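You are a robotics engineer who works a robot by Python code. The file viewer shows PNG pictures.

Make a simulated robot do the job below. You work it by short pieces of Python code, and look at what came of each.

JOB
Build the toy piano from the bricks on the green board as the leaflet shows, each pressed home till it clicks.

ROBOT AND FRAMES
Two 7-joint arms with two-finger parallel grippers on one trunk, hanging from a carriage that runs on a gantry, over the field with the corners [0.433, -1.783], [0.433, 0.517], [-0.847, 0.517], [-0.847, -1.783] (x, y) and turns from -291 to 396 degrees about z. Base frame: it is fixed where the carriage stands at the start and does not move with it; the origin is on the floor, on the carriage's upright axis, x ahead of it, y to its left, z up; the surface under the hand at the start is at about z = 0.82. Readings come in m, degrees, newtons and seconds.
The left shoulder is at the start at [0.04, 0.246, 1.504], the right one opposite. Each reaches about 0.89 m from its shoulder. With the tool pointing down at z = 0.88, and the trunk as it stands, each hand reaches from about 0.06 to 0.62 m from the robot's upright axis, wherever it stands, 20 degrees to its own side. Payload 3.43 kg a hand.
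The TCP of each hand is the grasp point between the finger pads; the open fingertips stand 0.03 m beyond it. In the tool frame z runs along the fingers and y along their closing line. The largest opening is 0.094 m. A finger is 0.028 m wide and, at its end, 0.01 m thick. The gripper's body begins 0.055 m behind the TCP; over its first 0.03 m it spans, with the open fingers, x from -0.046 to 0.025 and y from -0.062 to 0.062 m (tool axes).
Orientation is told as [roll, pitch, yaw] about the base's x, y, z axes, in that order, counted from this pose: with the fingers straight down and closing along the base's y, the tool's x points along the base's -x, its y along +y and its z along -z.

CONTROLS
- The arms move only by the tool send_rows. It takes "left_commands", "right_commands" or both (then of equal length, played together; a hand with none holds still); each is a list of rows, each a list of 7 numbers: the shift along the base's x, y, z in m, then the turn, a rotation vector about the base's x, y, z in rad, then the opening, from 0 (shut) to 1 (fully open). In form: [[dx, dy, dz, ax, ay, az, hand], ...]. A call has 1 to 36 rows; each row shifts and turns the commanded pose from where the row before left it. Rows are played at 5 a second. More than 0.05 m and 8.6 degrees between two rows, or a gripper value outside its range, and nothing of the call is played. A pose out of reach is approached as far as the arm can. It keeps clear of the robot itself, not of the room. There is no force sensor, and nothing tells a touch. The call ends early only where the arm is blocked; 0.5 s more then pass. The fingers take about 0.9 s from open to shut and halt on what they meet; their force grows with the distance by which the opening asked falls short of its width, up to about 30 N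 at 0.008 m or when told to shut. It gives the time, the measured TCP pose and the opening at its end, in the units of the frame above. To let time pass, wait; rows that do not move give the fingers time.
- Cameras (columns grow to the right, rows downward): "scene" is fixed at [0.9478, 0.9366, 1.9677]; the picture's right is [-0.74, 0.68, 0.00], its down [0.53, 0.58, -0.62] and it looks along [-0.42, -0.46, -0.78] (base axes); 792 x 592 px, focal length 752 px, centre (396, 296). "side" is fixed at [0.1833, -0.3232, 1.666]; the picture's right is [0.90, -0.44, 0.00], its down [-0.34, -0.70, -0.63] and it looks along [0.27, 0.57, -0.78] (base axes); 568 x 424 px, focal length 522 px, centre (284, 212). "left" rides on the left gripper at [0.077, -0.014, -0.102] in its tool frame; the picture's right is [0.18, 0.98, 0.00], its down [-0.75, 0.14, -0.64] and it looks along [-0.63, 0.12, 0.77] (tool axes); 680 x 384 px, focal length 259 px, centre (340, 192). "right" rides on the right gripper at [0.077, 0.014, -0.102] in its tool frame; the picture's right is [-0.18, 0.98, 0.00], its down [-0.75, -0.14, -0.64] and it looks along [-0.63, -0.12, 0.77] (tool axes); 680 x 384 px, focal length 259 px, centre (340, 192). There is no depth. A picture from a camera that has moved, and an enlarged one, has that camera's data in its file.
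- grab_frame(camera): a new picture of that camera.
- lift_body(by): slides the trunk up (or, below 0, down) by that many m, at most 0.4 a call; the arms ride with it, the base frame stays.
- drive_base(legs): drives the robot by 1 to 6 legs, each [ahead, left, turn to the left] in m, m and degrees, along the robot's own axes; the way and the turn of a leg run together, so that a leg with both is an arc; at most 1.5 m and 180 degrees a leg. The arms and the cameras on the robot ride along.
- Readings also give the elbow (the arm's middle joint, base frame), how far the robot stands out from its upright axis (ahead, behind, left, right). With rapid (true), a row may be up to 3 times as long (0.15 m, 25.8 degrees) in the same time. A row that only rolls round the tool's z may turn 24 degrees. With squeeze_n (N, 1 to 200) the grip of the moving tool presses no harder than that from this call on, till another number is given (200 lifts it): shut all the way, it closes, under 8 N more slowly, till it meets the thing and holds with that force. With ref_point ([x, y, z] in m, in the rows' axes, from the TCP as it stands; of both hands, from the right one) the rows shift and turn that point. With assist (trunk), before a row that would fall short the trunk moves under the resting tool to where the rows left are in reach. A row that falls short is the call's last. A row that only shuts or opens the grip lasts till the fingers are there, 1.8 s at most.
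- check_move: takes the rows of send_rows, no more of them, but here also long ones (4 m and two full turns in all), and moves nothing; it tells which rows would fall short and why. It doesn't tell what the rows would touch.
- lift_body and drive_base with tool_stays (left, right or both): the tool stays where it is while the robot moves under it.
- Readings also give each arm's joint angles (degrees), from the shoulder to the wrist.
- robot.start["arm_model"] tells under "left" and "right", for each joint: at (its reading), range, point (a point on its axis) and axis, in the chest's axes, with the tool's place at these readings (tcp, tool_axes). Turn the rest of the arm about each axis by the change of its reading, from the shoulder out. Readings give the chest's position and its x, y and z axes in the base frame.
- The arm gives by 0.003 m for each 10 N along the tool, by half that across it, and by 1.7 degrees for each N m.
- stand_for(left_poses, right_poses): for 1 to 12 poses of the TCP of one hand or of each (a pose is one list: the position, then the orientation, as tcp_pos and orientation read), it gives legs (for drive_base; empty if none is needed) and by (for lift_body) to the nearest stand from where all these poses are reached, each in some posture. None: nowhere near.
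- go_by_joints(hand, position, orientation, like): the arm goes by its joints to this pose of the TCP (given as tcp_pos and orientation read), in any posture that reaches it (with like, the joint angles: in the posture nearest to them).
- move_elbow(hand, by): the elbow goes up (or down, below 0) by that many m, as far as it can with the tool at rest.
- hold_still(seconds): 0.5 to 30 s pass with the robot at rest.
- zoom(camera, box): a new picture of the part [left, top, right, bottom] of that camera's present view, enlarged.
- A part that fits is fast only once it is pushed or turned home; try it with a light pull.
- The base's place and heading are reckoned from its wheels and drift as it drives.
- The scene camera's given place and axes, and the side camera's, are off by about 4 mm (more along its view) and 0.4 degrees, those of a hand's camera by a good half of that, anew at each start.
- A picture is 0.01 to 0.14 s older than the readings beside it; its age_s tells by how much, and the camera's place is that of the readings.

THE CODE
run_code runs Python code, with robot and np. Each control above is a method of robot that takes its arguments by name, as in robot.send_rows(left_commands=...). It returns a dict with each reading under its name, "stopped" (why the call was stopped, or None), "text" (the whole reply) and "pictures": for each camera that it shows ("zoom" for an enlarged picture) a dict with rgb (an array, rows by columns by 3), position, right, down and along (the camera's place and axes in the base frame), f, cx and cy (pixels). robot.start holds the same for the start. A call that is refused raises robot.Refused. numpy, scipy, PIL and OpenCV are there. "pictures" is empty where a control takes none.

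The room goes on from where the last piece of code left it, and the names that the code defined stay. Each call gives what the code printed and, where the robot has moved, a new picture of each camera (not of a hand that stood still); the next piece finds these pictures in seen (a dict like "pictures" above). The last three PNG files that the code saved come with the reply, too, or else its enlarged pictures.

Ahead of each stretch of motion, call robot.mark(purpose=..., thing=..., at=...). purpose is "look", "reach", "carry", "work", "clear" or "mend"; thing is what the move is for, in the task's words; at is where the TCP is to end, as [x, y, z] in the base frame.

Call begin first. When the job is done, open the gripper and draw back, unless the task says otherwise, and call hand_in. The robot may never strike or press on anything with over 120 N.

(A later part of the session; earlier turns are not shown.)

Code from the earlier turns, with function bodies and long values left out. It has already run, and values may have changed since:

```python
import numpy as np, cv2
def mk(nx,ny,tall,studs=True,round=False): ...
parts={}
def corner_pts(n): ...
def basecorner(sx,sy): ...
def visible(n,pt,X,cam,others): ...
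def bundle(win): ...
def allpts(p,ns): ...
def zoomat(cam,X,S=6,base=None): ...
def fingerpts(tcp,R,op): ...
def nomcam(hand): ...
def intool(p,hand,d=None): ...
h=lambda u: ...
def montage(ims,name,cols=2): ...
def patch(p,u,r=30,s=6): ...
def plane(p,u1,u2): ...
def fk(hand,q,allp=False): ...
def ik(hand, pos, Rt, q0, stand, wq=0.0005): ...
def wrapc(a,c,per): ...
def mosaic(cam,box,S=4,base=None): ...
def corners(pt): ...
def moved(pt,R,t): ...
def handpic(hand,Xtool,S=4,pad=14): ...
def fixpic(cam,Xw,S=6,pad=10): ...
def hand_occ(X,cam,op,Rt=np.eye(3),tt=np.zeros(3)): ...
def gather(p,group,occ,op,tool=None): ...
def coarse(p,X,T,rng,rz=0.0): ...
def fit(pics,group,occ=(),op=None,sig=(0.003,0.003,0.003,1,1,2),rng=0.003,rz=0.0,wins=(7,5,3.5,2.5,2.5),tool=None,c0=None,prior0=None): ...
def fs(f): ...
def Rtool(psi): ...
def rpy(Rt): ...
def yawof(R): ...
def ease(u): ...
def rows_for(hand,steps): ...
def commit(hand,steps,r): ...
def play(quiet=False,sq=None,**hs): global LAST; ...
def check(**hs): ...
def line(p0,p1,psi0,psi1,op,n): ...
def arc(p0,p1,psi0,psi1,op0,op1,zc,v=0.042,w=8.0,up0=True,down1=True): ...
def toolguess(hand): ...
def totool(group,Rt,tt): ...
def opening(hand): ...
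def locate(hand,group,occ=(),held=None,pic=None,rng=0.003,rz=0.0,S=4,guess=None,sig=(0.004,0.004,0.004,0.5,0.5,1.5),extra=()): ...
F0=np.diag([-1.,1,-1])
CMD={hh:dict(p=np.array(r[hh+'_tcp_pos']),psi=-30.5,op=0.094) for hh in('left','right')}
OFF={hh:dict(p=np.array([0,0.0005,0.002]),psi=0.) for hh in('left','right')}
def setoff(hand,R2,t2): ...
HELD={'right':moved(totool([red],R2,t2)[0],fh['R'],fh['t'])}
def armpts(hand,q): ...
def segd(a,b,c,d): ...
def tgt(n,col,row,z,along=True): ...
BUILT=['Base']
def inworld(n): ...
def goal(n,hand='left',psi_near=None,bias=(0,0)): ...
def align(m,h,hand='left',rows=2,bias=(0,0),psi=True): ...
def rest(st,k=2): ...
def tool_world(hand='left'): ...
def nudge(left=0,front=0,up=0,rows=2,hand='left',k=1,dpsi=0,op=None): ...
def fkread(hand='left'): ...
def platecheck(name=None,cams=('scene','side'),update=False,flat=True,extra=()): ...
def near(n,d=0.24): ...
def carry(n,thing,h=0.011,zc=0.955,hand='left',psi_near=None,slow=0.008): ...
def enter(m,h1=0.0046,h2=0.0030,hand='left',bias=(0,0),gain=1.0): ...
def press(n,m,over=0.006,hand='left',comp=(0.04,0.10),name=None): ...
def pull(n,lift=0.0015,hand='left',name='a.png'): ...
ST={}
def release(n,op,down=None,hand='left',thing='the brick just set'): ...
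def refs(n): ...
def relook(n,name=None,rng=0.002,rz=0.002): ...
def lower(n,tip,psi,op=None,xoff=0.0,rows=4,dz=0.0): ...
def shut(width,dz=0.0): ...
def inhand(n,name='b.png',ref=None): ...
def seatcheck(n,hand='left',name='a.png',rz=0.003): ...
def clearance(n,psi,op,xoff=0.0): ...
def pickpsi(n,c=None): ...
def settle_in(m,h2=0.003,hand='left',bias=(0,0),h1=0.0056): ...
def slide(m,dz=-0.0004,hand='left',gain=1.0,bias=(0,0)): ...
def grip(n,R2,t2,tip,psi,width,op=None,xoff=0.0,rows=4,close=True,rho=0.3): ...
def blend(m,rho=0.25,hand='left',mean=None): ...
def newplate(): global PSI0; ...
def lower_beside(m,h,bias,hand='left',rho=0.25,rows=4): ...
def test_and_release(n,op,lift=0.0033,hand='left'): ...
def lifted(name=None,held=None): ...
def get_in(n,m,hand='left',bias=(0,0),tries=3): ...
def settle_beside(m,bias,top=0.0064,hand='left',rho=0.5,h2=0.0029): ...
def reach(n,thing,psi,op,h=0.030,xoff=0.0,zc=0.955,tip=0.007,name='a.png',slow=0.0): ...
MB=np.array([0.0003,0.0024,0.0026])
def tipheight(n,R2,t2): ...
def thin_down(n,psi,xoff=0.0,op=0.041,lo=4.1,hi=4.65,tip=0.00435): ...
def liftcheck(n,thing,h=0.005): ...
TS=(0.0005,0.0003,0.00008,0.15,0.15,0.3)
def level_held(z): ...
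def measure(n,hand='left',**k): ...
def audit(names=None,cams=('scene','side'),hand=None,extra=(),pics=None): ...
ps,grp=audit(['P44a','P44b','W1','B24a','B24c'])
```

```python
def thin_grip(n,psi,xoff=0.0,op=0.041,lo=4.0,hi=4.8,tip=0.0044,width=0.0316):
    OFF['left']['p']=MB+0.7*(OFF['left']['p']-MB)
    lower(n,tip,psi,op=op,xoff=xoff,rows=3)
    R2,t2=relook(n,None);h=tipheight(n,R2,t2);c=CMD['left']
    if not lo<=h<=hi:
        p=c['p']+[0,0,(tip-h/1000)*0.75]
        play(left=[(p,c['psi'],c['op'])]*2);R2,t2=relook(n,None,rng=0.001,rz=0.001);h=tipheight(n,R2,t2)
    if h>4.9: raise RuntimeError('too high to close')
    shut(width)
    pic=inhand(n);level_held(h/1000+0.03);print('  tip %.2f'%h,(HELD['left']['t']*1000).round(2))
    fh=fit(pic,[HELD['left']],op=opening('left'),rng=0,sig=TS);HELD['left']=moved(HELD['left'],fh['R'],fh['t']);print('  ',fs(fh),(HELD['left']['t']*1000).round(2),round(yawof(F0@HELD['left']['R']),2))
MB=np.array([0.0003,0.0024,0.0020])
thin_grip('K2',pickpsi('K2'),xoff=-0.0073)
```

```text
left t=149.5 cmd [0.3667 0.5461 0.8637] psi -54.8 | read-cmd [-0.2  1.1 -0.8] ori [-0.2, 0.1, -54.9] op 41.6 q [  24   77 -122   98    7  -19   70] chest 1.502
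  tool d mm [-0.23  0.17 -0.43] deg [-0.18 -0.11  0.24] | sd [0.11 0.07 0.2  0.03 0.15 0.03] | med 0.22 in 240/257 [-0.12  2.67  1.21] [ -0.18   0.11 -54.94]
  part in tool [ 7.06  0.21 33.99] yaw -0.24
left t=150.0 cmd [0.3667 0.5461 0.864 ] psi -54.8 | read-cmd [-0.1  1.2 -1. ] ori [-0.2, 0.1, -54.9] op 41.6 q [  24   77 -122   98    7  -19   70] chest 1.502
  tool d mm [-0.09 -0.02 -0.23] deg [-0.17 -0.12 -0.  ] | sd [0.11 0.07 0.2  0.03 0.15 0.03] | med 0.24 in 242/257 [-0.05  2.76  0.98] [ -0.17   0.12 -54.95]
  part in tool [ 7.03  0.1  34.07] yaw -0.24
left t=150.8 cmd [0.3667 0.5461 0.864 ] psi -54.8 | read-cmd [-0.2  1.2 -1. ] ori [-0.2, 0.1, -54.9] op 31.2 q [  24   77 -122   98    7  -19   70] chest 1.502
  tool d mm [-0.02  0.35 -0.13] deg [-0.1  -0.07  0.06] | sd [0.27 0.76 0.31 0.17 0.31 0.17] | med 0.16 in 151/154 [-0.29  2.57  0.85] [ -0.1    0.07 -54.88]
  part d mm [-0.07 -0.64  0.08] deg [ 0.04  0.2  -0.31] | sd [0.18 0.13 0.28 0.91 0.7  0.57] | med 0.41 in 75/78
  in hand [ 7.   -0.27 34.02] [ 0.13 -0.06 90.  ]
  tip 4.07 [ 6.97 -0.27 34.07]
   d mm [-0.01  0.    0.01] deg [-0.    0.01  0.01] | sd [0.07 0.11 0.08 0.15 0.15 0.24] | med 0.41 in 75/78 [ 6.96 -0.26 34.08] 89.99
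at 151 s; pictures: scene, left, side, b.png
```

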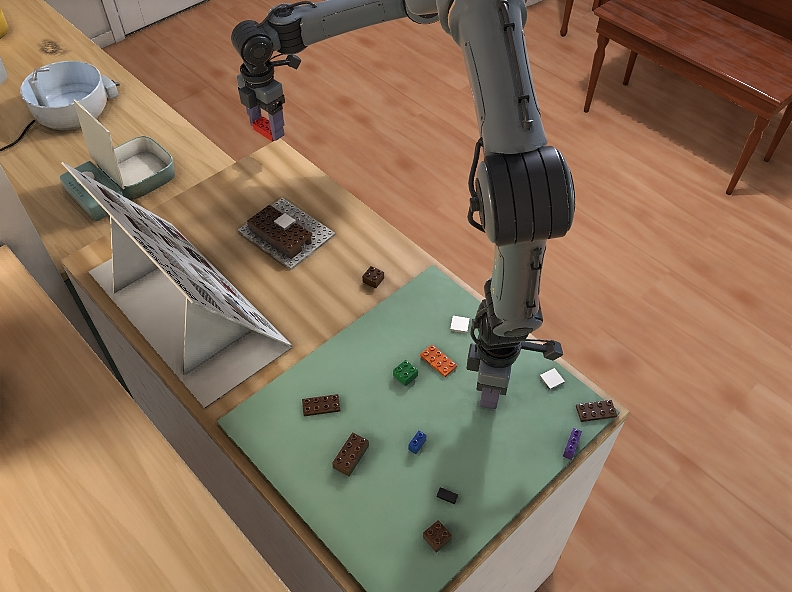

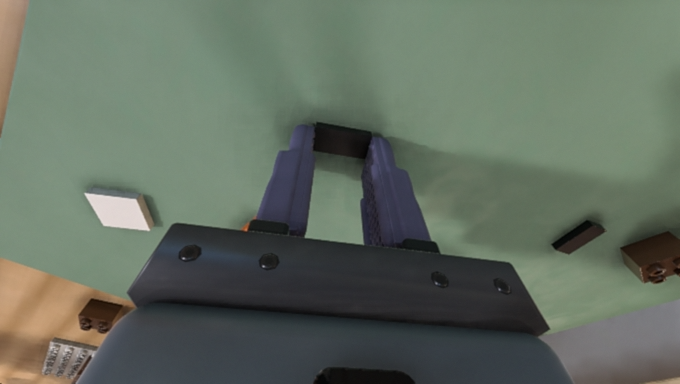

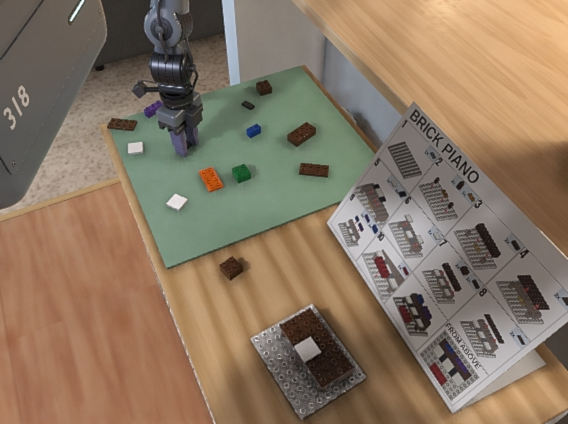

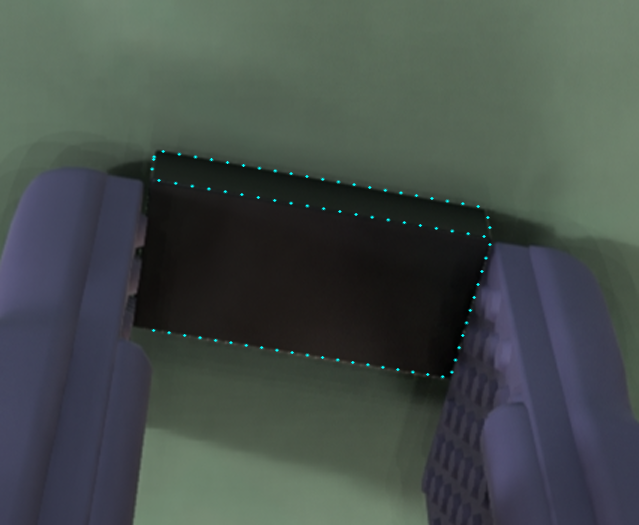

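```python
MP=np.array([0.0000,0.0024,0.0026]);OFFP=dict(p=MP.copy(),psi=-0.05)
carry('K2','black 1x2 tile, step 5',h=0.011,zc=0.955)
m=measure('K2',update=False,rz=0.003)
```

```text
left t=155.7 cmd [ 0.3843 -0.0436  0.8964] psi -84.1 | read-cmd [-1.6  2.3 -0.9] ori [0.2, -0.1, -83.9] op 31.2 q [ 49   5 -99  71 -63 -35  97] chest 1.505
  fk-cmd [-2.2  2.1  0.2]
  tool d mm [-0.83  1.24 -0.92] deg [0.14 0.1  0.18] | sd [0.03 0.04 0.06 0.05 0.07 0.03] | med 0.43 in 1043/1218 off [-1.4   3.14  1.67] [  0.14  -0.1  -83.93]
  part d mm [ 0.06  0.03 -0.  ] deg [ 0.    0.01 -0.01] | sd [0.08 0.11 0.08 0.15 0.15 0.24] | med 0.52 in 65/78 in hand [ 7.02 -0.23 34.08]
  ERR part-seat mm (left,front,up) [ 0.88  1.22 10.06] deg [0.07 0.15 0.18]
at 156 s; pictures: scene, left, side, a.png
```

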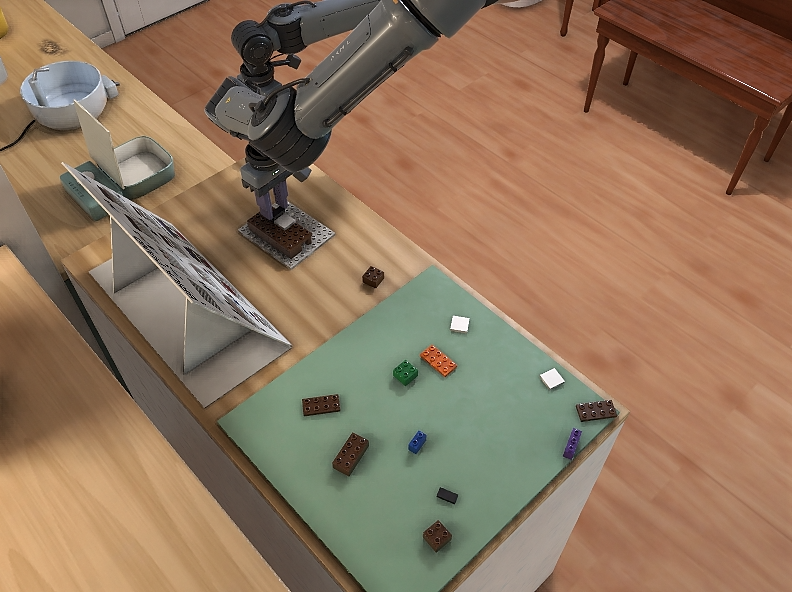

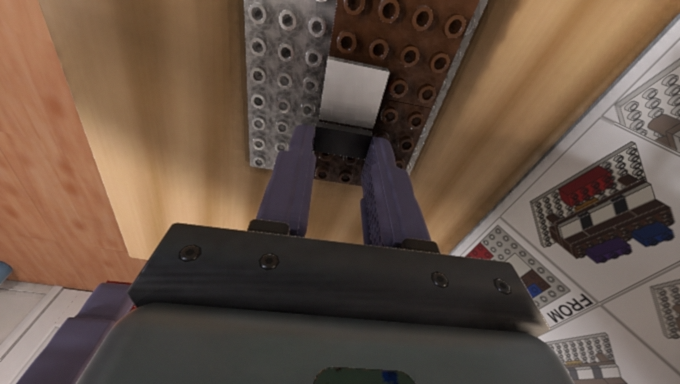

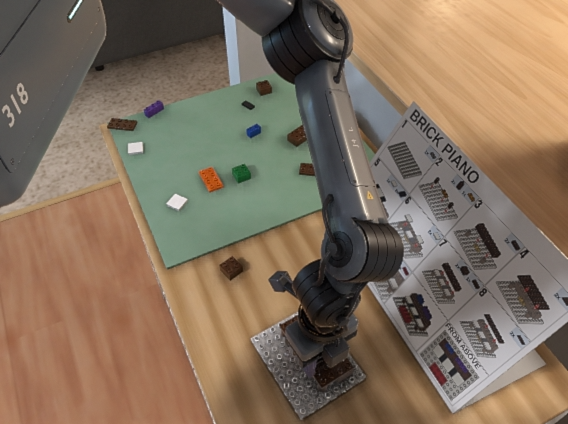

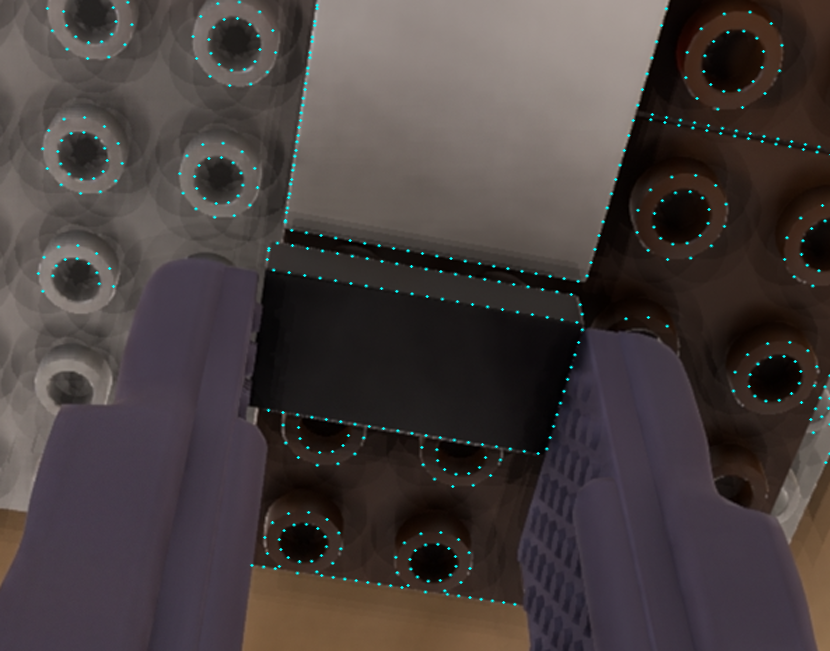

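```python
robot.mark(purpose='work',thing='press the black tile home',at=list(map(float,goal('K2')[1])))
settle_beside(m,(-0.001,0),rho=0.6)
m=measure('K2',rng=0.001,rz=0.003,update=False,name='b.png')
m=get_in('K2',m)
def press_tile(n,m,over,comp=(0.3,0.17)):
    c=CMD['left'];ST['seat']=c['p']-[0,0,m['e'][2]];ST['off']=OFF['left']['p'].copy()
    e=ST['seat']-[0,0,over]+parts['Base']['R']@np.array([comp[0]*over,comp[1]*over,0])
    play(left=rest(line(c['p'],e,c['psi'],c['psi'],c['op'],3),1))
    OFF['left']['p']=ST['off']+ST['seat']-e
    return seatcheck(n)
R2,t2,fh=press_tile('K2',m,0.0033)
```

```text
left t=157.0 cmd [ 0.385  -0.044   0.8889] psi -84.2 | read-cmd [-1.1  1.8  1.3] ori [0.4, 0.0, -84.4] op 31.2 q [ 48   5 -99  70 -62 -34  96] chest 1.505
  tool d mm [ 0.3  -0.59  1.07] deg [ 0.22  0.07 -0.11] | sd [0.03 0.03 0.05 0.05 0.06 0.03] | med 0.44 in 1006/1202 off [-0.9   2.92  2.75] [  0.22  -0.07 -84.23]
  part d mm [-0.01 -0.01 -0.  ] deg [ 0.   -0.01 -0.02] | sd [0.09 0.12 0.08 0.15 0.15 0.25] | med 0.38 in 43/54 in hand [ 6.95 -0.27 34.07]
  ERR part-seat mm (left,front,up) [0.03 0.04 3.61] deg [ 0.05  0.22 -0.1 ]
left t=157.9 cmd [ 0.3844 -0.0431  0.882 ] psi -84.2 | read-cmd [-0.7  0.9  3.4] ori [0.4, 0.0, -84.4] op 31.2 q [  48    5 -100   69  -61  -34   95] chest 1.505
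  tool d mm [ 0.06 -0.21 -0.15] deg [0.35 0.12 0.01] | sd [0.03 0.03 0.05 0.05 0.06 0.03] | med 0.43 in 1021/1188 [-0.22  2.    5.9 ] tip over seat 3.94
  part d mm [-0.01 -0.02 -0.14] deg [-0.38  0.04  0.01] | sd [0.08 0.07 0.22 0.81 0.99 0.1 ] | med 0.41 in 29/31  => height over seat 0.14
at 158 s; pictures: scene, left, side, b.png, a.png
```

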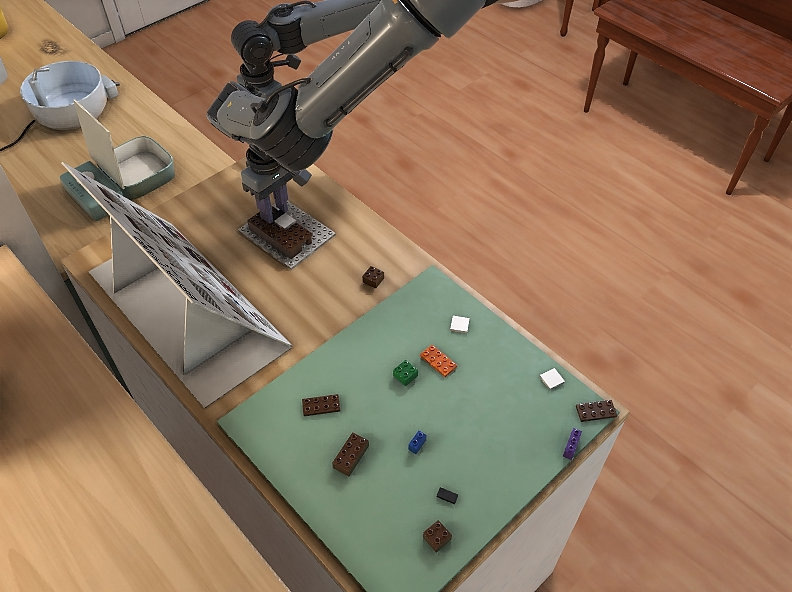

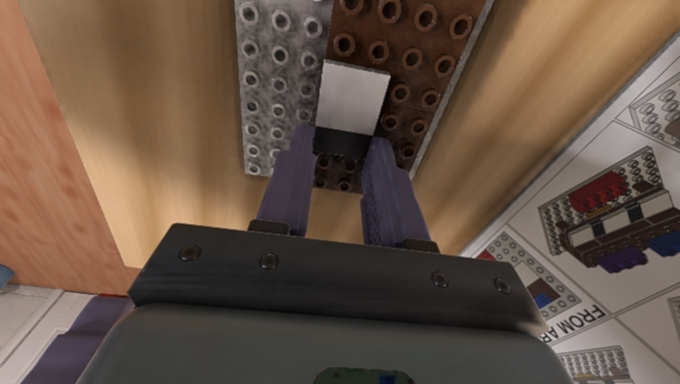

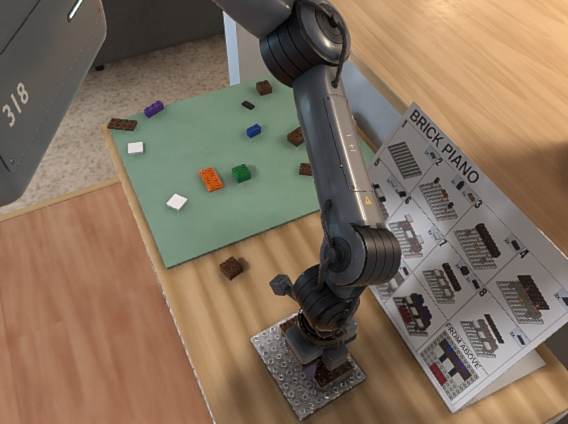

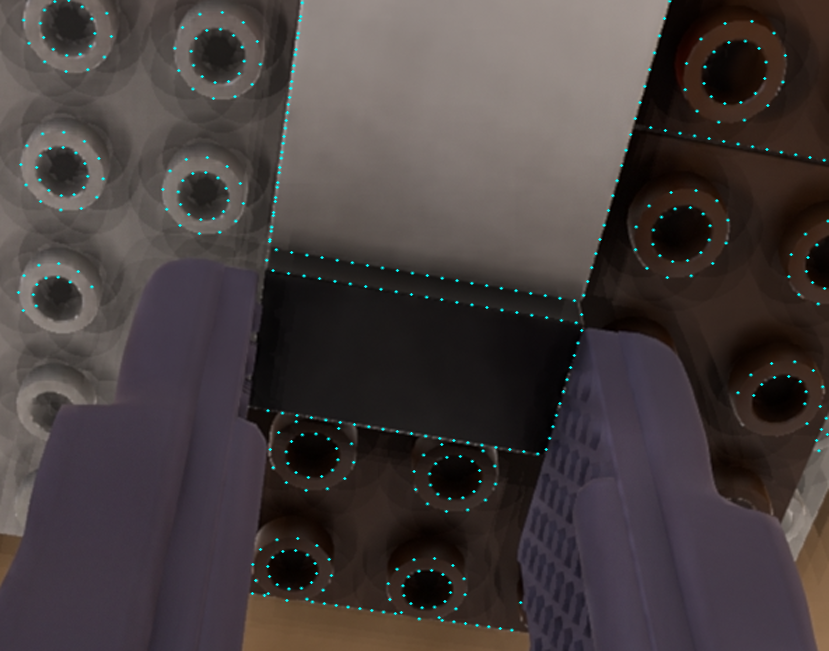

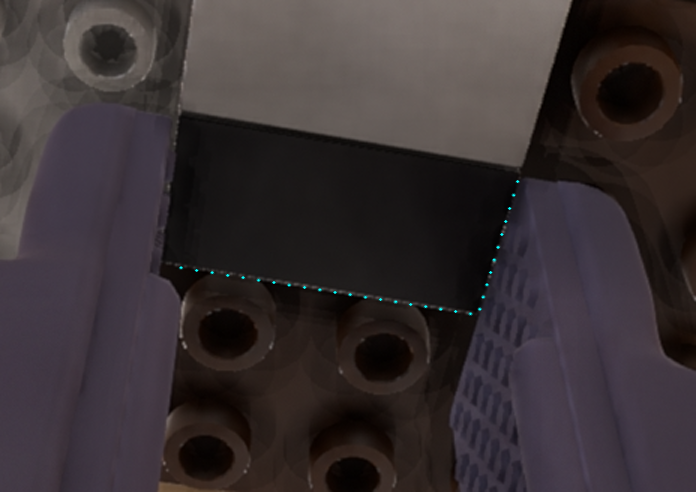

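```python
def test_tile(n,op=0.038,lift=0.0028):
    for k in range(2):
        c=CMD['left'];e=ST['seat']+[0,0,lift+0.0015*k]
        robot.mark(purpose='work',thing='light pull to test the fit',at=list(map(float,goal(n)[1])))
        play(left=rest(line(c['p'],e,c['psi'],c['psi'],c['op'],3),1));OFF['left']['p']=ST['off']-[0,0,lift+0.0015*k]
        f=lifted(held=n);R2,t2,fh=seatcheck(n,name=None)
        T=inworld(n);up=(f['R']@T['t']+f['t']-T['t'])[2]*1000;h=-fh['x'][2]*1000
        print('  PULL: base rose %.2f mm there; part over seat %.2f'%(up,h))
        if h>0.5: raise RuntimeError('came loose')
        if up>0.3:break
    else: raise RuntimeError('not proven')
    release(n,op,down=up/1000+0.0003)
test_tile('K2')
print(clearance('K1',pickpsi('K1'),0.044,0.0073))
R2,t2=reach('K1','second black 1x2 tile, step 5',pickpsi('K1'),0.044,h=0.010,xoff=0.0073,zc=0.955,tip=0.0043,slow=0.008)
ps,grp=audit(['P44a','P44b','W1','K2'])
```

```text
left t=158.8 cmd [ 0.385  -0.044   0.8881] psi -84.2 | read-cmd [-1.2  4.7 -0.7] ori [0.1, 0.0, -84.4] op 31.2 q [ 48   5 -99  70 -61 -34  95] chest 1.505
  plate d mm [-0.11  2.41  1.62] deg [ 0.05  0.22 -0.22] | sd [0.03 0.03 0.04 0.04 0.05 0.02] | med 0.25 in 3411/3753
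  tool d mm [ 0.05 -0.21 -0.12] deg [0.41 0.15 0.02] | sd [0.03 0.03 0.05 0.05 0.06 0.03] | med 0.43 in 1034/1187 [-0.91  2.95 -0.17] tip over seat 3.96
  part d mm [-0.01 -0.02 -0.18] deg [-0.33  0.16  0.  ] | sd [0.08 0.07 0.21 0.79 0.68 0.1 ] | med 0.29 in 40/46  => height over seat 0.18
  PULL: base rose 1.59 mm there; part over seat 0.18
{}
left t=165.2 cmd [0.5579 0.6281 0.8689] psi -156.7 | read-cmd [-1.8  1.5  0.9] ori [0.2, 0.0, -156.8] op 44.2 q [  39   76 -122   70   -8    9  -30] chest 1.505
  plate d mm [0.38 0.11 0.01] deg [ 0.   -0.   -0.12] | sd [0.02 0.02 0.02 0.01 0.01 0.02] | med 0.25 in 5311/5586
  tool d mm [1.7  0.33 0.89] deg [0.06 0.12 0.08] | sd [0.06 0.04 0.16 0.05 0.08 0.02] | med 0.35 in 536/607 [-1.35  2.09  2.89] [   0.06   -0.12 -156.8 ]
  part in tool [-5.58  0.31 40.91] yaw -0.08
  base d mm [ 0.02  0.   -0.02] deg [ 0.01 -0.02  0.01] | sd [0.02 0.03 0.04 0.04 0.05 0.02] | med 0.21 in 2896/2997
  P44a  d mm [-0.03 -0.01  0.12] deg [-0.19 -0.26  0.03] | sd [0.05 0.05 0.08 0.2  0.21 0.08] | med 0.20 in 902/930
  P44b  d mm [ 0.01 -0.02  0.15] deg [ 0.3  -0.4  -0.07] | sd [0.04 0.05 0.06 0.18 0.16 0.08] | med 0.16 in 1039/1060
  W1    d mm [0.01 0.04 0.03] deg [ 0.19 -0.28 -0.  ] | sd [0.09 0.1  0.13 0.48 0.52 0.18] | med 0.21 in 232/239
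  K2    d mm [0.02 0.08 0.23] deg [-0.2  -0.57  0.  ] | sd [0.12 0.12 0.22 0.87 0.69 0.19] | med 0.61 in 125/153
at 165 s; pictures: scene, left, side, a.png
```

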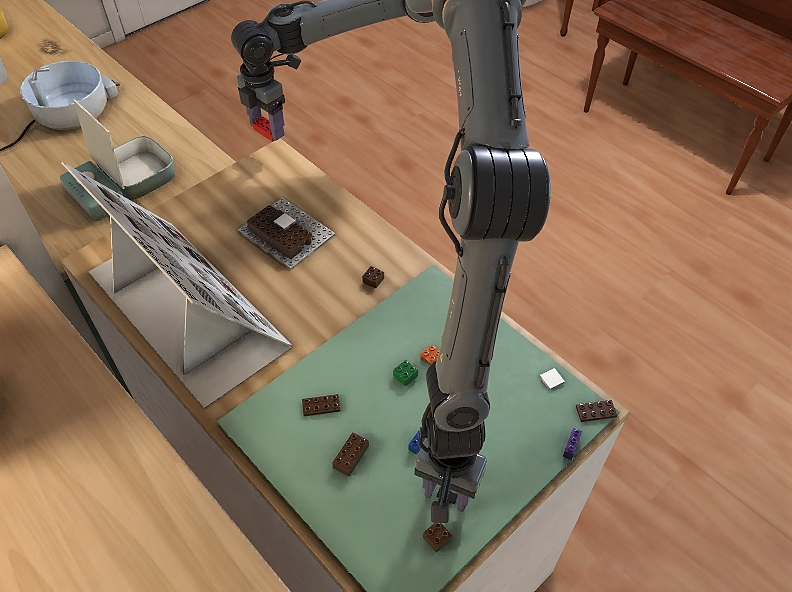

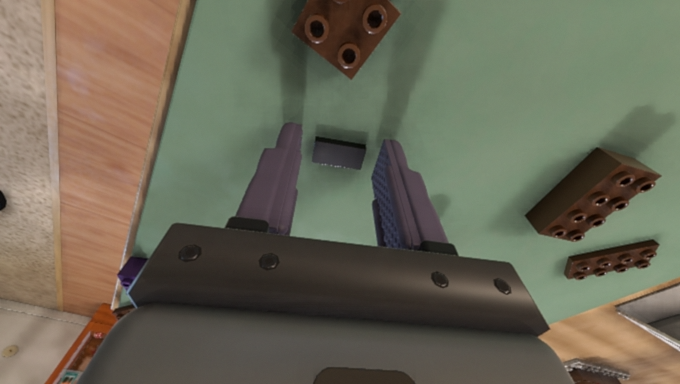

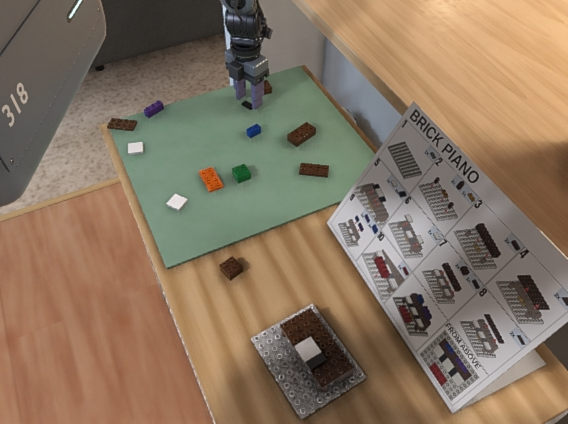

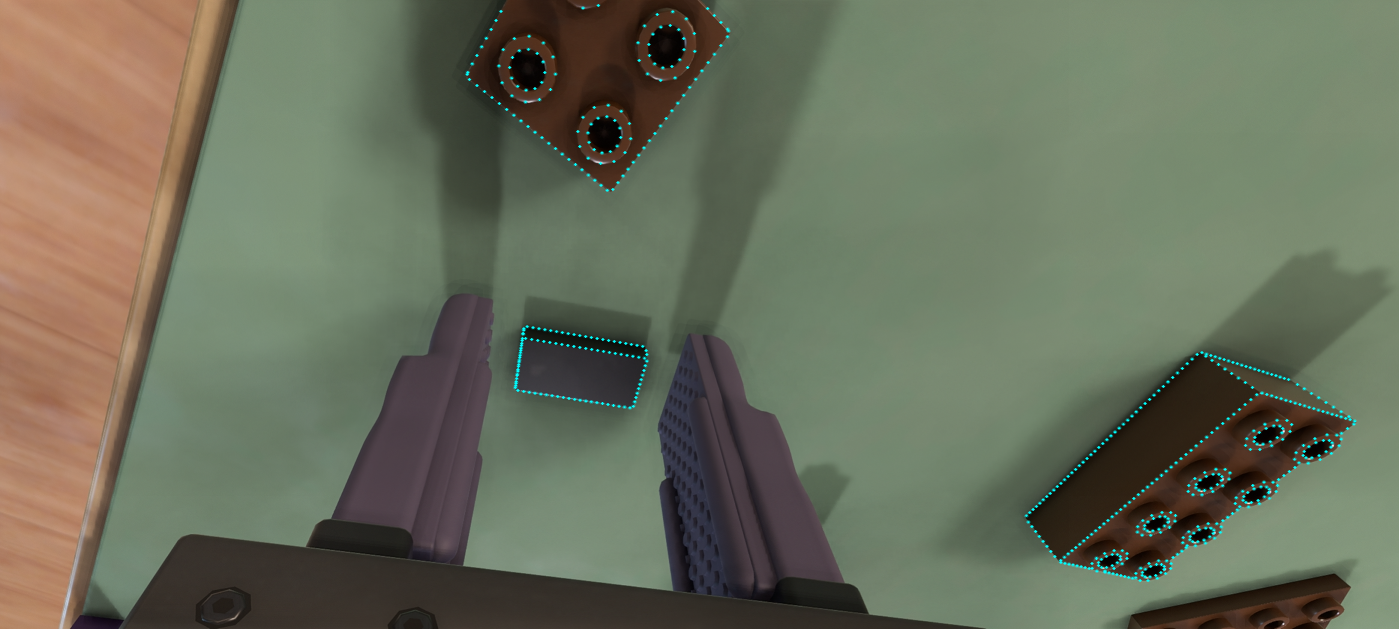

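```python
thin_grip('K1',pickpsi('K1'),xoff=0.0075,lo=4.1,hi=4.85,tip=0.0045)
assert HELD['left']['t'][0]<-0.0060 and opening('left')>0.029
MP=np.array([-0.0005,0.0027,0.0026]);OFFP=dict(p=MP.copy(),psi=-0.05)
carry('K1','second black 1x2 tile, step 5',h=0.011,zc=0.955)
m=measure('K1',update=False,rz=0.003)
```

```text
left t=166.5 cmd [0.5593 0.6284 0.8628] psi -156.8 | read-cmd [-2.1  2.1  0.9] ori [0.2, -0.1, -156.8] op 41.3 q [  38   74 -122   68   -7   10  -29] chest 1.505
  tool d mm [ 0.69  0.18 -0.23] deg [0.08 0.14 0.07] | sd [0.06 0.04 0.15 0.05 0.07 0.02] | med 0.39 in 552/614 [-1.51  2.14  2.4 ] [   0.08   -0.14 -156.8 ]
  part in tool [-6.8   0.17 34.29] yaw -0.07
left t=167.2 cmd [0.5593 0.6284 0.8628] psi -156.8 | read-cmd [-1.9  2.3  1.1] ori [0.2, -0.1, -156.8] op 30.5 q [  38   74 -122   68   -7   10  -29] chest 1.505
  tool d mm [-0.32  0.1   0.7 ] deg [-0.04  0.14 -0.02] | sd [0.06 0.06 0.25 0.08 0.08 0.02] | med 0.35 in 454/514 [-1.18  2.38  3.1 ] [  -0.04   -0.14 -156.82]
  part d mm [-0.01 -0.55  0.03] deg [-0.05  0.89 -0.06] | sd [0.21 0.16 0.29 0.92 0.79 0.71] | med 0.57 in 54/70
  in hand [-7.2  -0.23 35.02] [ -1.03   0.09 -90.  ]
  tip 4.29 [-6.72 -0.31 34.29]
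   d mm [-0.19 -0.06 -0.  ] deg [ 0.    0.01 -0.03] | sd [0.09 0.12 0.08 0.15 0.15 0.26] | med 0.48 in 61/70 [-6.91 -0.37 34.28] -89.97
left t=172.3 cmd [0.379  0.0178 0.8966] psi -84.2 | read-cmd [-1.5  1.3 -1.2] ori [0.1, 0.0, -84.6] op 30.5 q [ 46  15 -99  84 -62 -39  98] chest 1.503
  fk-cmd [-0.2  2.1 -1.5]
  tool d mm [-0.25  0.43 -1.95] deg [-0.05  0.01 -0.33] | sd [0.04 0.05 0.06 0.06 0.06 0.03] | med 0.37 in 1186/1292 off [-0.92  2.91  0.66] [ -0.05  -0.01 -84.6 ]
  part d mm [ 0.33 -0.11  0.01] deg [ 0.    0.01 -0.01] | sd [0.09 0.11 0.08 0.15 0.15 0.26] | med 0.32 in 55/70 in hand [-6.58 -0.48 34.29]
  ERR part-seat mm (left,front,up) [0.58 0.57 9.05] deg [ 0.01  0.05 -0.33]
at 172 s; pictures: scene, left, side, b.png, a.png
```

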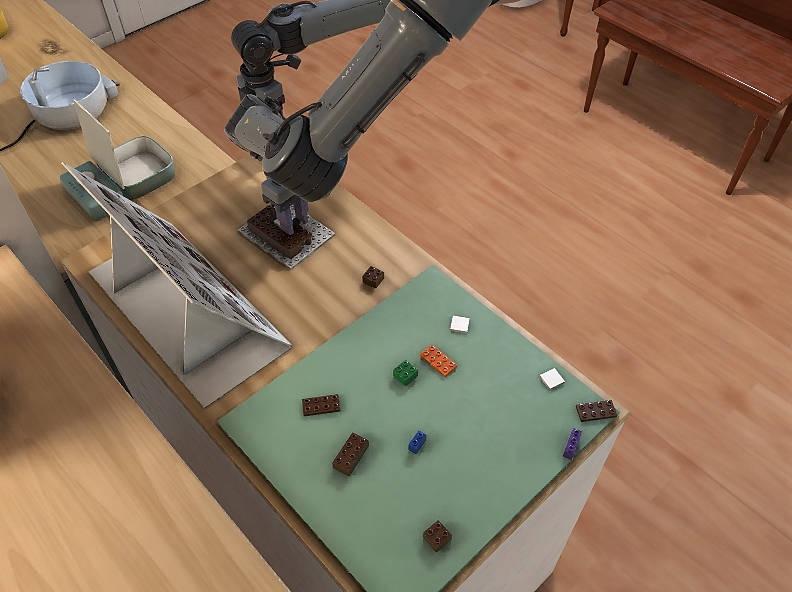

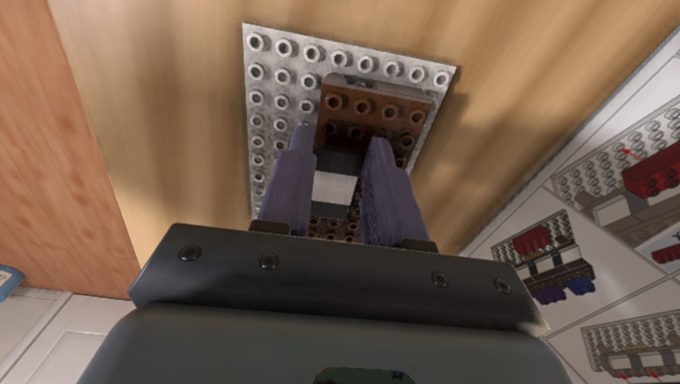

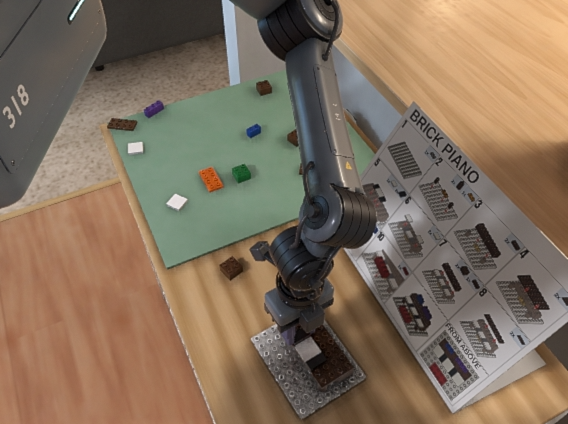

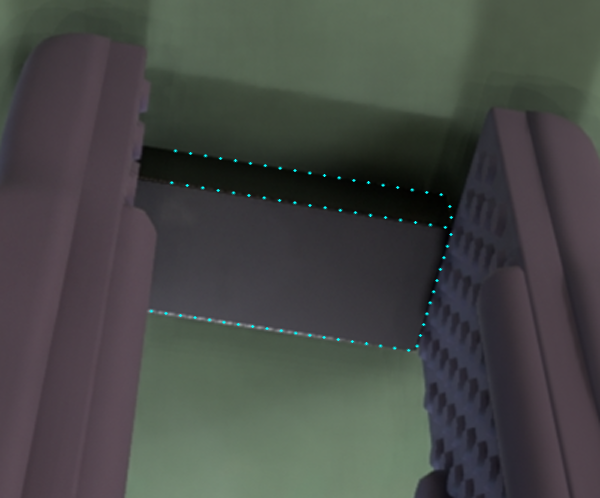

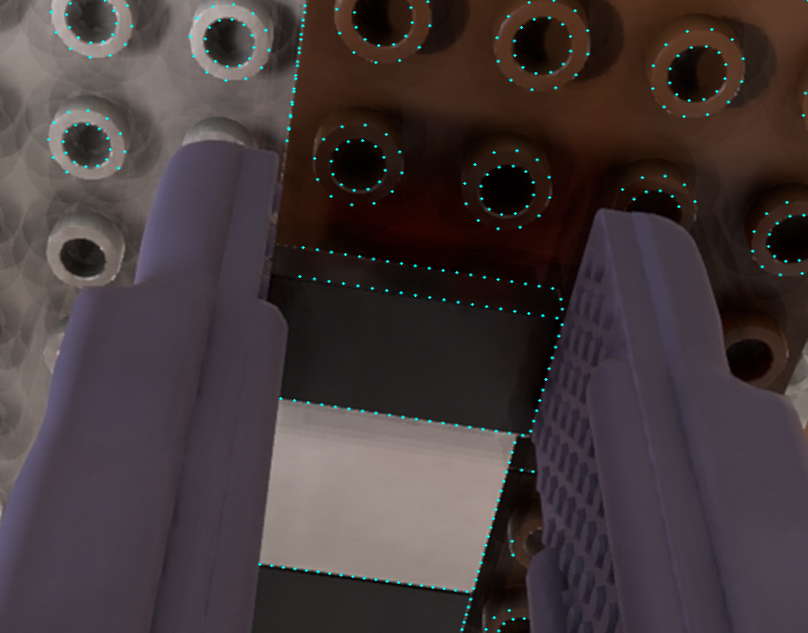

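```python
robot.mark(purpose='work',thing='press the black tile home',at=list(map(float,goal('K1')[1])))
HELD['left']['t']=np.array([-0.0067,-0.00035,0.0343])
settle_beside(m,(0.0009,0),rho=0.6)
m=measure('K1',rng=0.001,rz=0.003,update=False,name='b.png')
m=get_in('K1',m)
R2,t2,fh=press_tile('K1',m,0.0033)
```

```text
left t=173.7 cmd [0.3794 0.0174 0.8897] psi -83.9 | read-cmd [-1.2  3.2  1.1] ori [0.0, 0.0, -84.1] op 30.5 q [ 46  15 -99  82 -61 -39  97] chest 1.503
  tool d mm [-0.26  0.13  1.26] deg [-0.02 -0.05  0.11] | sd [0.03 0.04 0.06 0.06 0.06 0.03] | med 0.39 in 1140/1243 off [-1.07  3.14  1.92] [ -0.02   0.05 -84.16]
  part d mm [ 0.03 -0.08  0.01] deg [ 0.    0.02 -0.  ] | sd [0.09 0.11 0.08 0.15 0.15 0.25] | med 0.30 in 57/70 in hand [-6.67 -0.43 34.31]
  ERR part-seat mm (left,front,up) [0.28 0.2  3.36] deg [0.08 0.03 0.11]
left t=174.5 cmd [0.3788 0.0183 0.8831] psi -83.9 | read-cmd [-1.3  0.7  3.6] ori [0.2, 0.0, -84.1] op 30.5 q [ 46  15 -99  82 -61 -39  97] chest 1.503
  tool d mm [ 0.02 -0.    0.16] deg [ 0.12  0.09 -0.05] | sd [0.03 0.04 0.06 0.06 0.06 0.03] | med 0.36 in 1106/1211 [-0.47  2.23  5.38] tip over seat 4.48
  part d mm [ 0.   -0.02 -0.63] deg [ 0.17 -0.8  -0.  ] | sd [0.08 0.08 0.21 0.74 0.73 0.1 ] | med 0.90 in 42/70  => height over seat 0.63
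at 175 s; pictures: scene, left, side, b.png, a.png
```

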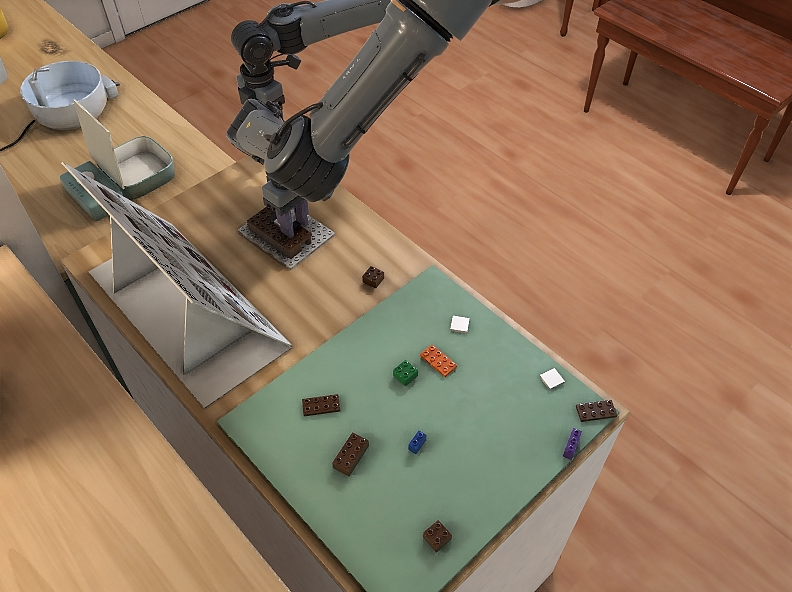

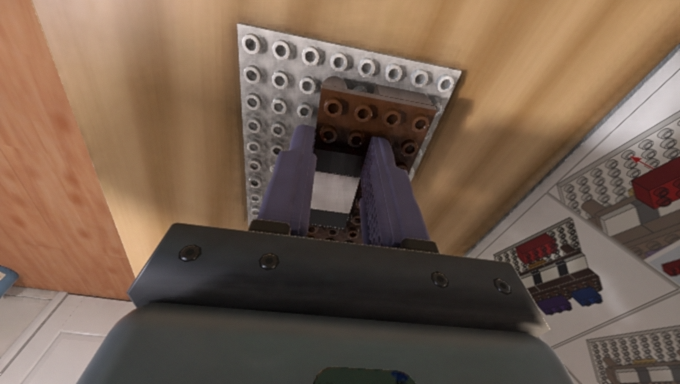

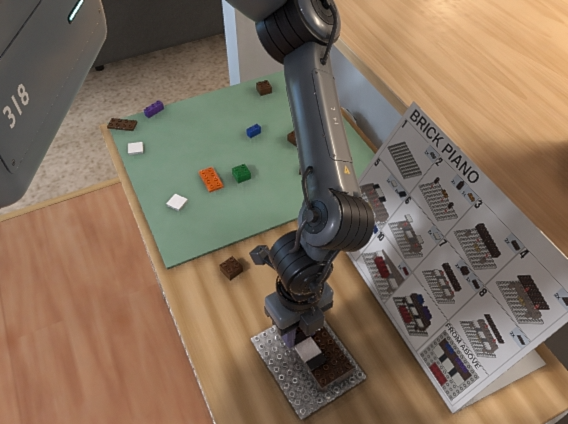

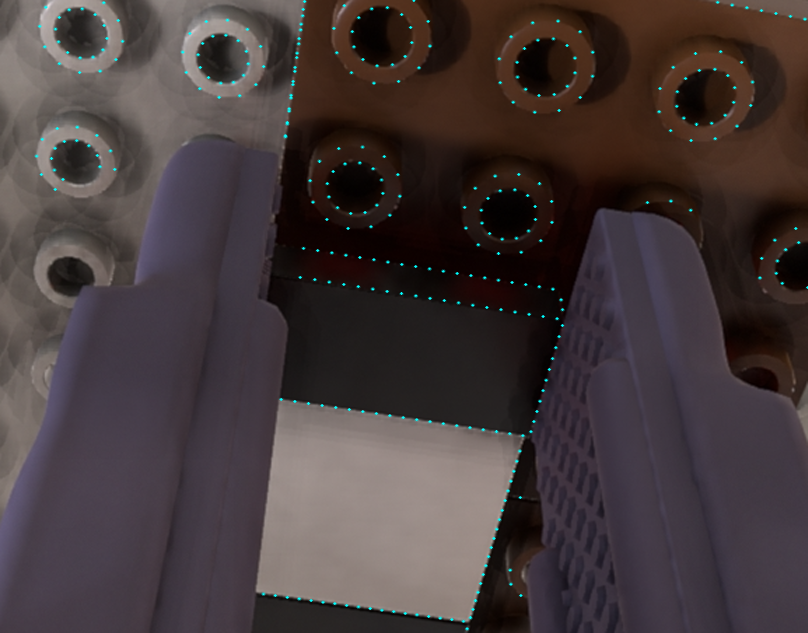

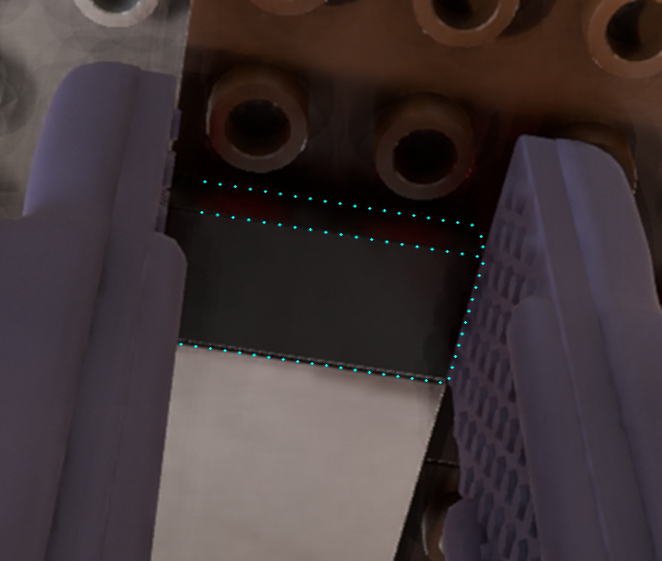

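```python
def test_tile(n,tip0,op=0.038,lift=0.0028):
    for k in range(2):
        c=CMD['left'];e=ST['seat']+[0,0,lift+0.0015*k]
        robot.mark(purpose='work',thing='light pull to test the fit',at=list(map(float,goal(n)[1])))
        play(left=rest(line(c['p'],e,c['psi'],c['psi'],c['op'],3),1));OFF['left']['p']=ST['off']-[0,0,lift+0.0015*k]
        f=lifted(held=n);R2,t2,fh=seatcheck(n,name=None)
        T=inworld(n);up=(f['R']@T['t']+f['t']-T['t'])[2]*1000;h=(t2[2]-0.03-T['t'][2])*1000-tip0
        print('  PULL: base rose %.2f mm there; hand rose against the build by %.2f'%(up,h))
        if h>0.4: raise RuntimeError('came loose')
        if up>0.3:break
    else: raise RuntimeError('not proven')
    release(n,op,down=up/1000+0.0003)
test_tile('K1',4.48)
R2,t2=reach('W2','white 2x2 tile, step 6',pickpsi('W2'),0.044,h=0.010,zc=0.955,tip=0.0044,slow=0.008)
ps,grp=audit(['P44a','P44b','W1','K2','K1'])
montage([cv2.resize(p['rgb'],None,fx=1.3,fy=1.3,interpolation=cv2.INTER_CUBIC) for p in ps],'b.png')
```

```text
left t=175.6 cmd [0.3794 0.0174 0.8892] psi -83.9 | read-cmd [-2.1  1.1  0.5] ori [0.0, 0.1, -84.1] op 30.5 q [ 46  15 -99  82 -61 -39  97] chest 1.503
  plate d mm [-0.72  0.48  1.8 ] deg [1.08 0.22 0.08] | sd [0.03 0.04 0.04 0.06 0.05 0.02] | med 0.30 in 3509/3804
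  tool d mm [0.06 0.01 0.28] deg [0.16 1.09 0.03] | sd [0.03 0.04 0.06 0.06 0.06 0.02] | med 0.37 in 1117/1215 [-1.22  3.64 -0.61] tip over seat 4.59
  part d mm [-0.   -0.02 -0.63] deg [ 0.38 -0.67 -0.01] | sd [0.08 0.08 0.21 0.7  0.7  0.1 ] | med 0.73 in 48/70  => height over seat 0.63
  PULL: base rose 2.26 mm there; hand rose against the build by 0.11
left t=180.7 cmd [0.2932 0.4034 0.8689] psi -54.1 | read-cmd [-1.4  1.1  0.7] ori [-0.1, -0.1, -54.5] op 44.4 q [  24   64 -121  110    6  -43   75] chest 1.504
  plate d mm [ 0.63 -0.18  0.01] deg [ 0.   -0.    0.06] | sd [0.02 0.02 0.02 0.01 0.01 0.02] | med 0.26 in 5275/5578
  tool d mm [-0.66  0.9  -0.69] deg [ 0.09  0.15 -0.21] | sd [0.13 0.05 0.24 0.13 0.16 0.06] | med 0.28 in 357/369 [-0.9   2.45  1.31] [  0.09  -0.15 -54.44]
  part in tool [-0.63  0.88 39.31] yaw 0.21
  base d mm [ 0.02  0.   -0.02] deg [ 0.01 -0.02  0.01] | sd [0.02 0.03 0.04 0.04 0.05 0.02] | med 0.20 in 2903/2995
  P44a  d mm [-0.03 -0.01  0.11] deg [-0.19 -0.28  0.03] | sd [0.05 0.05 0.08 0.2  0.21 0.08] | med 0.20 in 899/930
  P44b  d mm [ 0.   -0.02  0.15] deg [ 0.31 -0.4  -0.07] | sd [0.05 0.05 0.07 0.19 0.18 0.09] | med 0.17 in 923/942
  W1    d mm [0.02 0.02 0.07] deg [ 0.28 -0.22 -0.  ] | sd [0.09 0.1  0.16 0.59 0.55 0.18] | med 0.23 in 191/193
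  K2    d mm [0.03 0.05 0.19] deg [-0.38 -0.53 -0.01] | sd [0.12 0.12 0.22 0.86 0.69 0.19] | med 0.57 in 118/143
  K1    d mm [ 0.01 -0.04  0.2 ] deg [ 0.15 -0.26  0.  ] | sd [0.12 0.12 0.18 0.81 0.62 0.19] | med 0.50 in 147/179
at 181 s; pictures: scene, left, side, a.png
```

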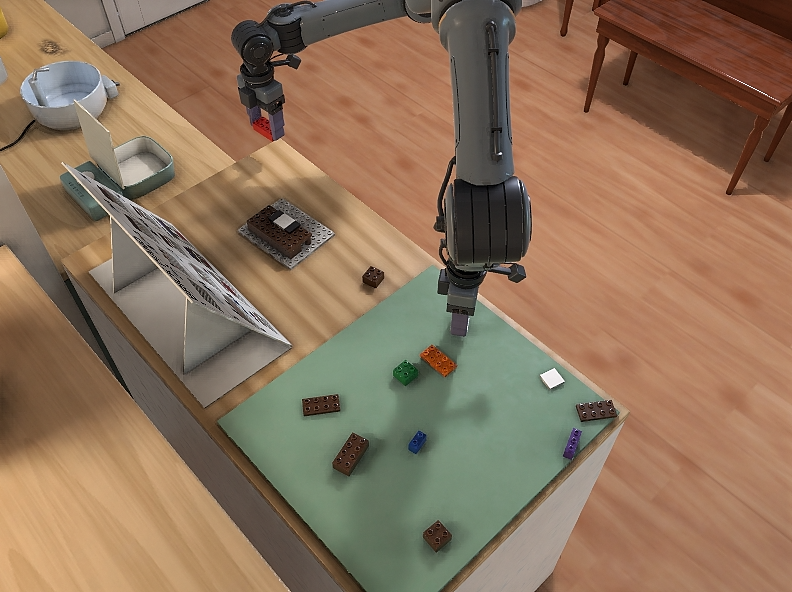

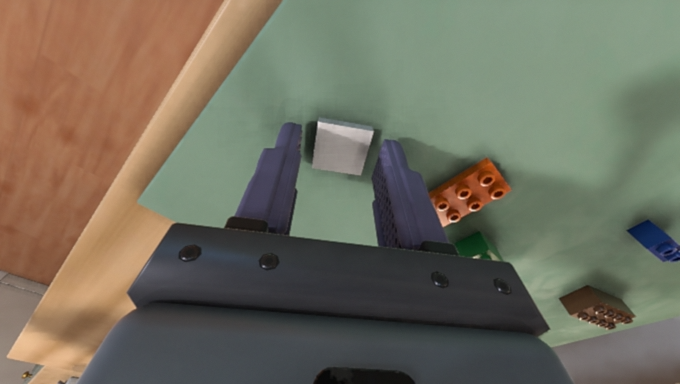

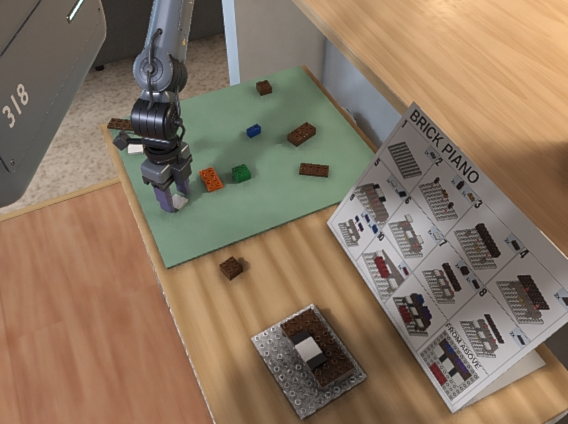

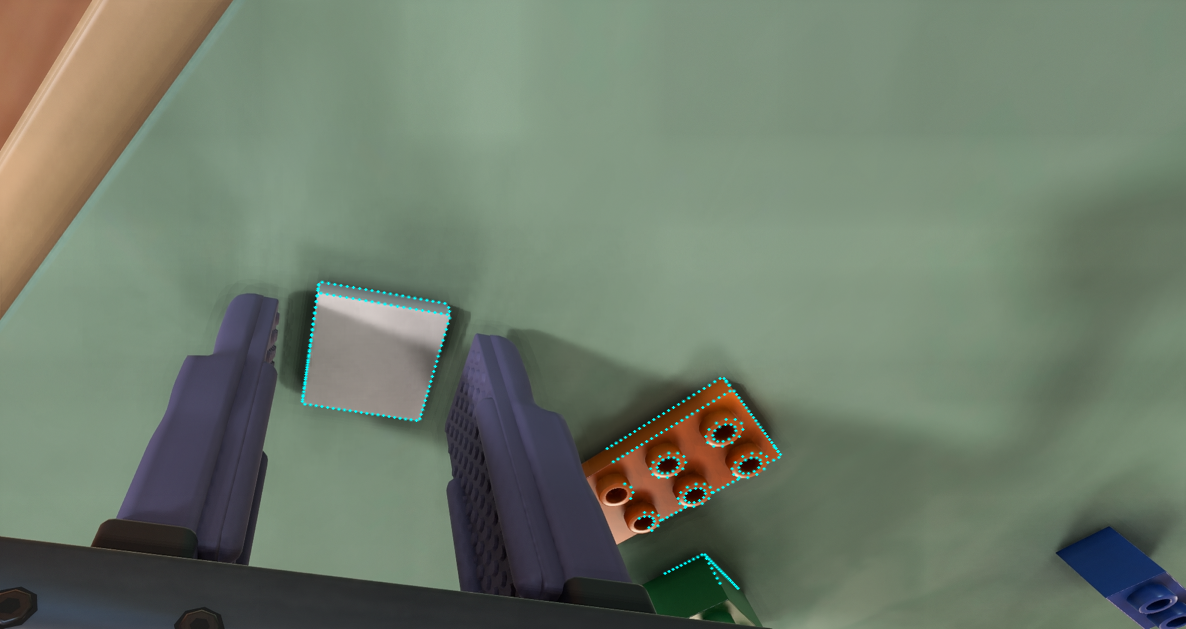

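```python
MB=np.array([-0.0006,0.0024,0.0019])
thin_grip('W2',pickpsi('W2'),xoff=-0.001,lo=4.1,hi=4.85,tip=0.0045)
assert HELD['left']['t'][0]>-0.0018 and opening('left')>0.029
MP=np.array([-0.0009,0.0029,0.0022]);OFFP=dict(p=MP.copy(),psi=-0.1)
carry('W2','white 2x2 tile, step 6',h=0.011,zc=0.955)
m=measure('W2',update=False,rz=0.003)
```

```text
left t=181.6 cmd [0.2949 0.4026 0.864 ] psi -53.9 | read-cmd [-1.3  1.2  0.9] ori [0.0, -0.2, -54.3] op 41.7 q [  24   64 -120  110    6  -43   75] chest 1.504
  tool d mm [-0.16 -0.36  1.42] deg [0.08 0.16 0.11] | sd [0.13 0.05 0.23 0.13 0.15 0.06] | med 0.29 in 364/374 [-0.7   2.82  2.91] [  0.08  -0.16 -54.11]
  part in tool [ 0.85 -0.37 35.92] yaw -0.11
left t=182.2 cmd [0.2949 0.4026 0.8629] psi -53.9 | read-cmd [-1.9  3.2  0.7] ori [0.0, -0.2, -54.1] op 41.7 q [  24   64 -120  109    6  -43   76] chest 1.504
  tool d mm [ 0.09  1.02 -0.56] deg [ 0.08  0.14 -0.  ] | sd [0.13 0.05 0.23 0.13 0.16 0.06] | med 0.28 in 360/373 [-1.55  2.19  2.34] [  0.08  -0.14 -54.12]
  part in tool [ 0.85  0.7  34.29] yaw -0.11
left t=183.0 cmd [0.2949 0.4026 0.8629] psi -53.9 | read-cmd [-1.8  3.3  0.7] ori [0.0, -0.2, -54.1] op 30.7 q [  24   64 -120  109    6  -43   76] chest 1.504
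  tool d mm [ 0.18 -0.29 -0.1 ] deg [-0.03  0.17 -0.04] | sd [0.28 0.34 0.64 0.24 0.19 0.12] | med 0.33 in 252/274 [-1.25  2.3   2.24] [ -0.03  -0.17 -54.16]
  part d mm [-0.09 -0.86 -0.  ] deg [-0.03 -0.06 -0.01] | sd [0.17 0.13 0.26 0.75 0.41 0.41] | med 0.10 in 87/90
  in hand [ 0.87 -0.41 34.19] [ -0.06  -0.12 179.93]
  tip 4.29 [ 0.81 -0.4  34.29]
   d mm [-0. -0. -0.] deg [-0.    0.    0.01] | sd [0.07 0.09 0.08 0.15 0.14 0.21] | med 0.11 in 87/90 [ 0.8  -0.4  34.29] 179.92
left t=187.3 cmd [ 0.3881 -0.0619  0.8971] psi -84.0 | read-cmd [-2.1  1.7 -0.8] ori [0.4, 0.1, -84.1] op 30.7 q [  50    2 -100   66  -62  -32   97] chest 1.503
  fk-cmd [-1.7  0.9 -2.1]
  tool d mm [ 0.31  0.59 -2.12] deg [ 0.2   0.05 -0.14] | sd [0.03 0.04 0.06 0.05 0.08 0.03] | med 0.43 in 918/1078 off [-1.56  2.55  0.08] [  0.2   -0.05 -84.24]
  part d mm [ 0.09 -0.01 -0.01] deg [ 0.    0.   -0.02] | sd [0.09 0.08 0.08 0.15 0.15 0.23] | med 0.51 in 68/90 in hand [ 0.89 -0.41 34.29]
  ERR part-seat mm (left,front,up) [-0.23  0.58  8.88] deg [-0.03 -0.21 -0.12]
at 187 s; pictures: scene, left, side, b.png, a.png
```

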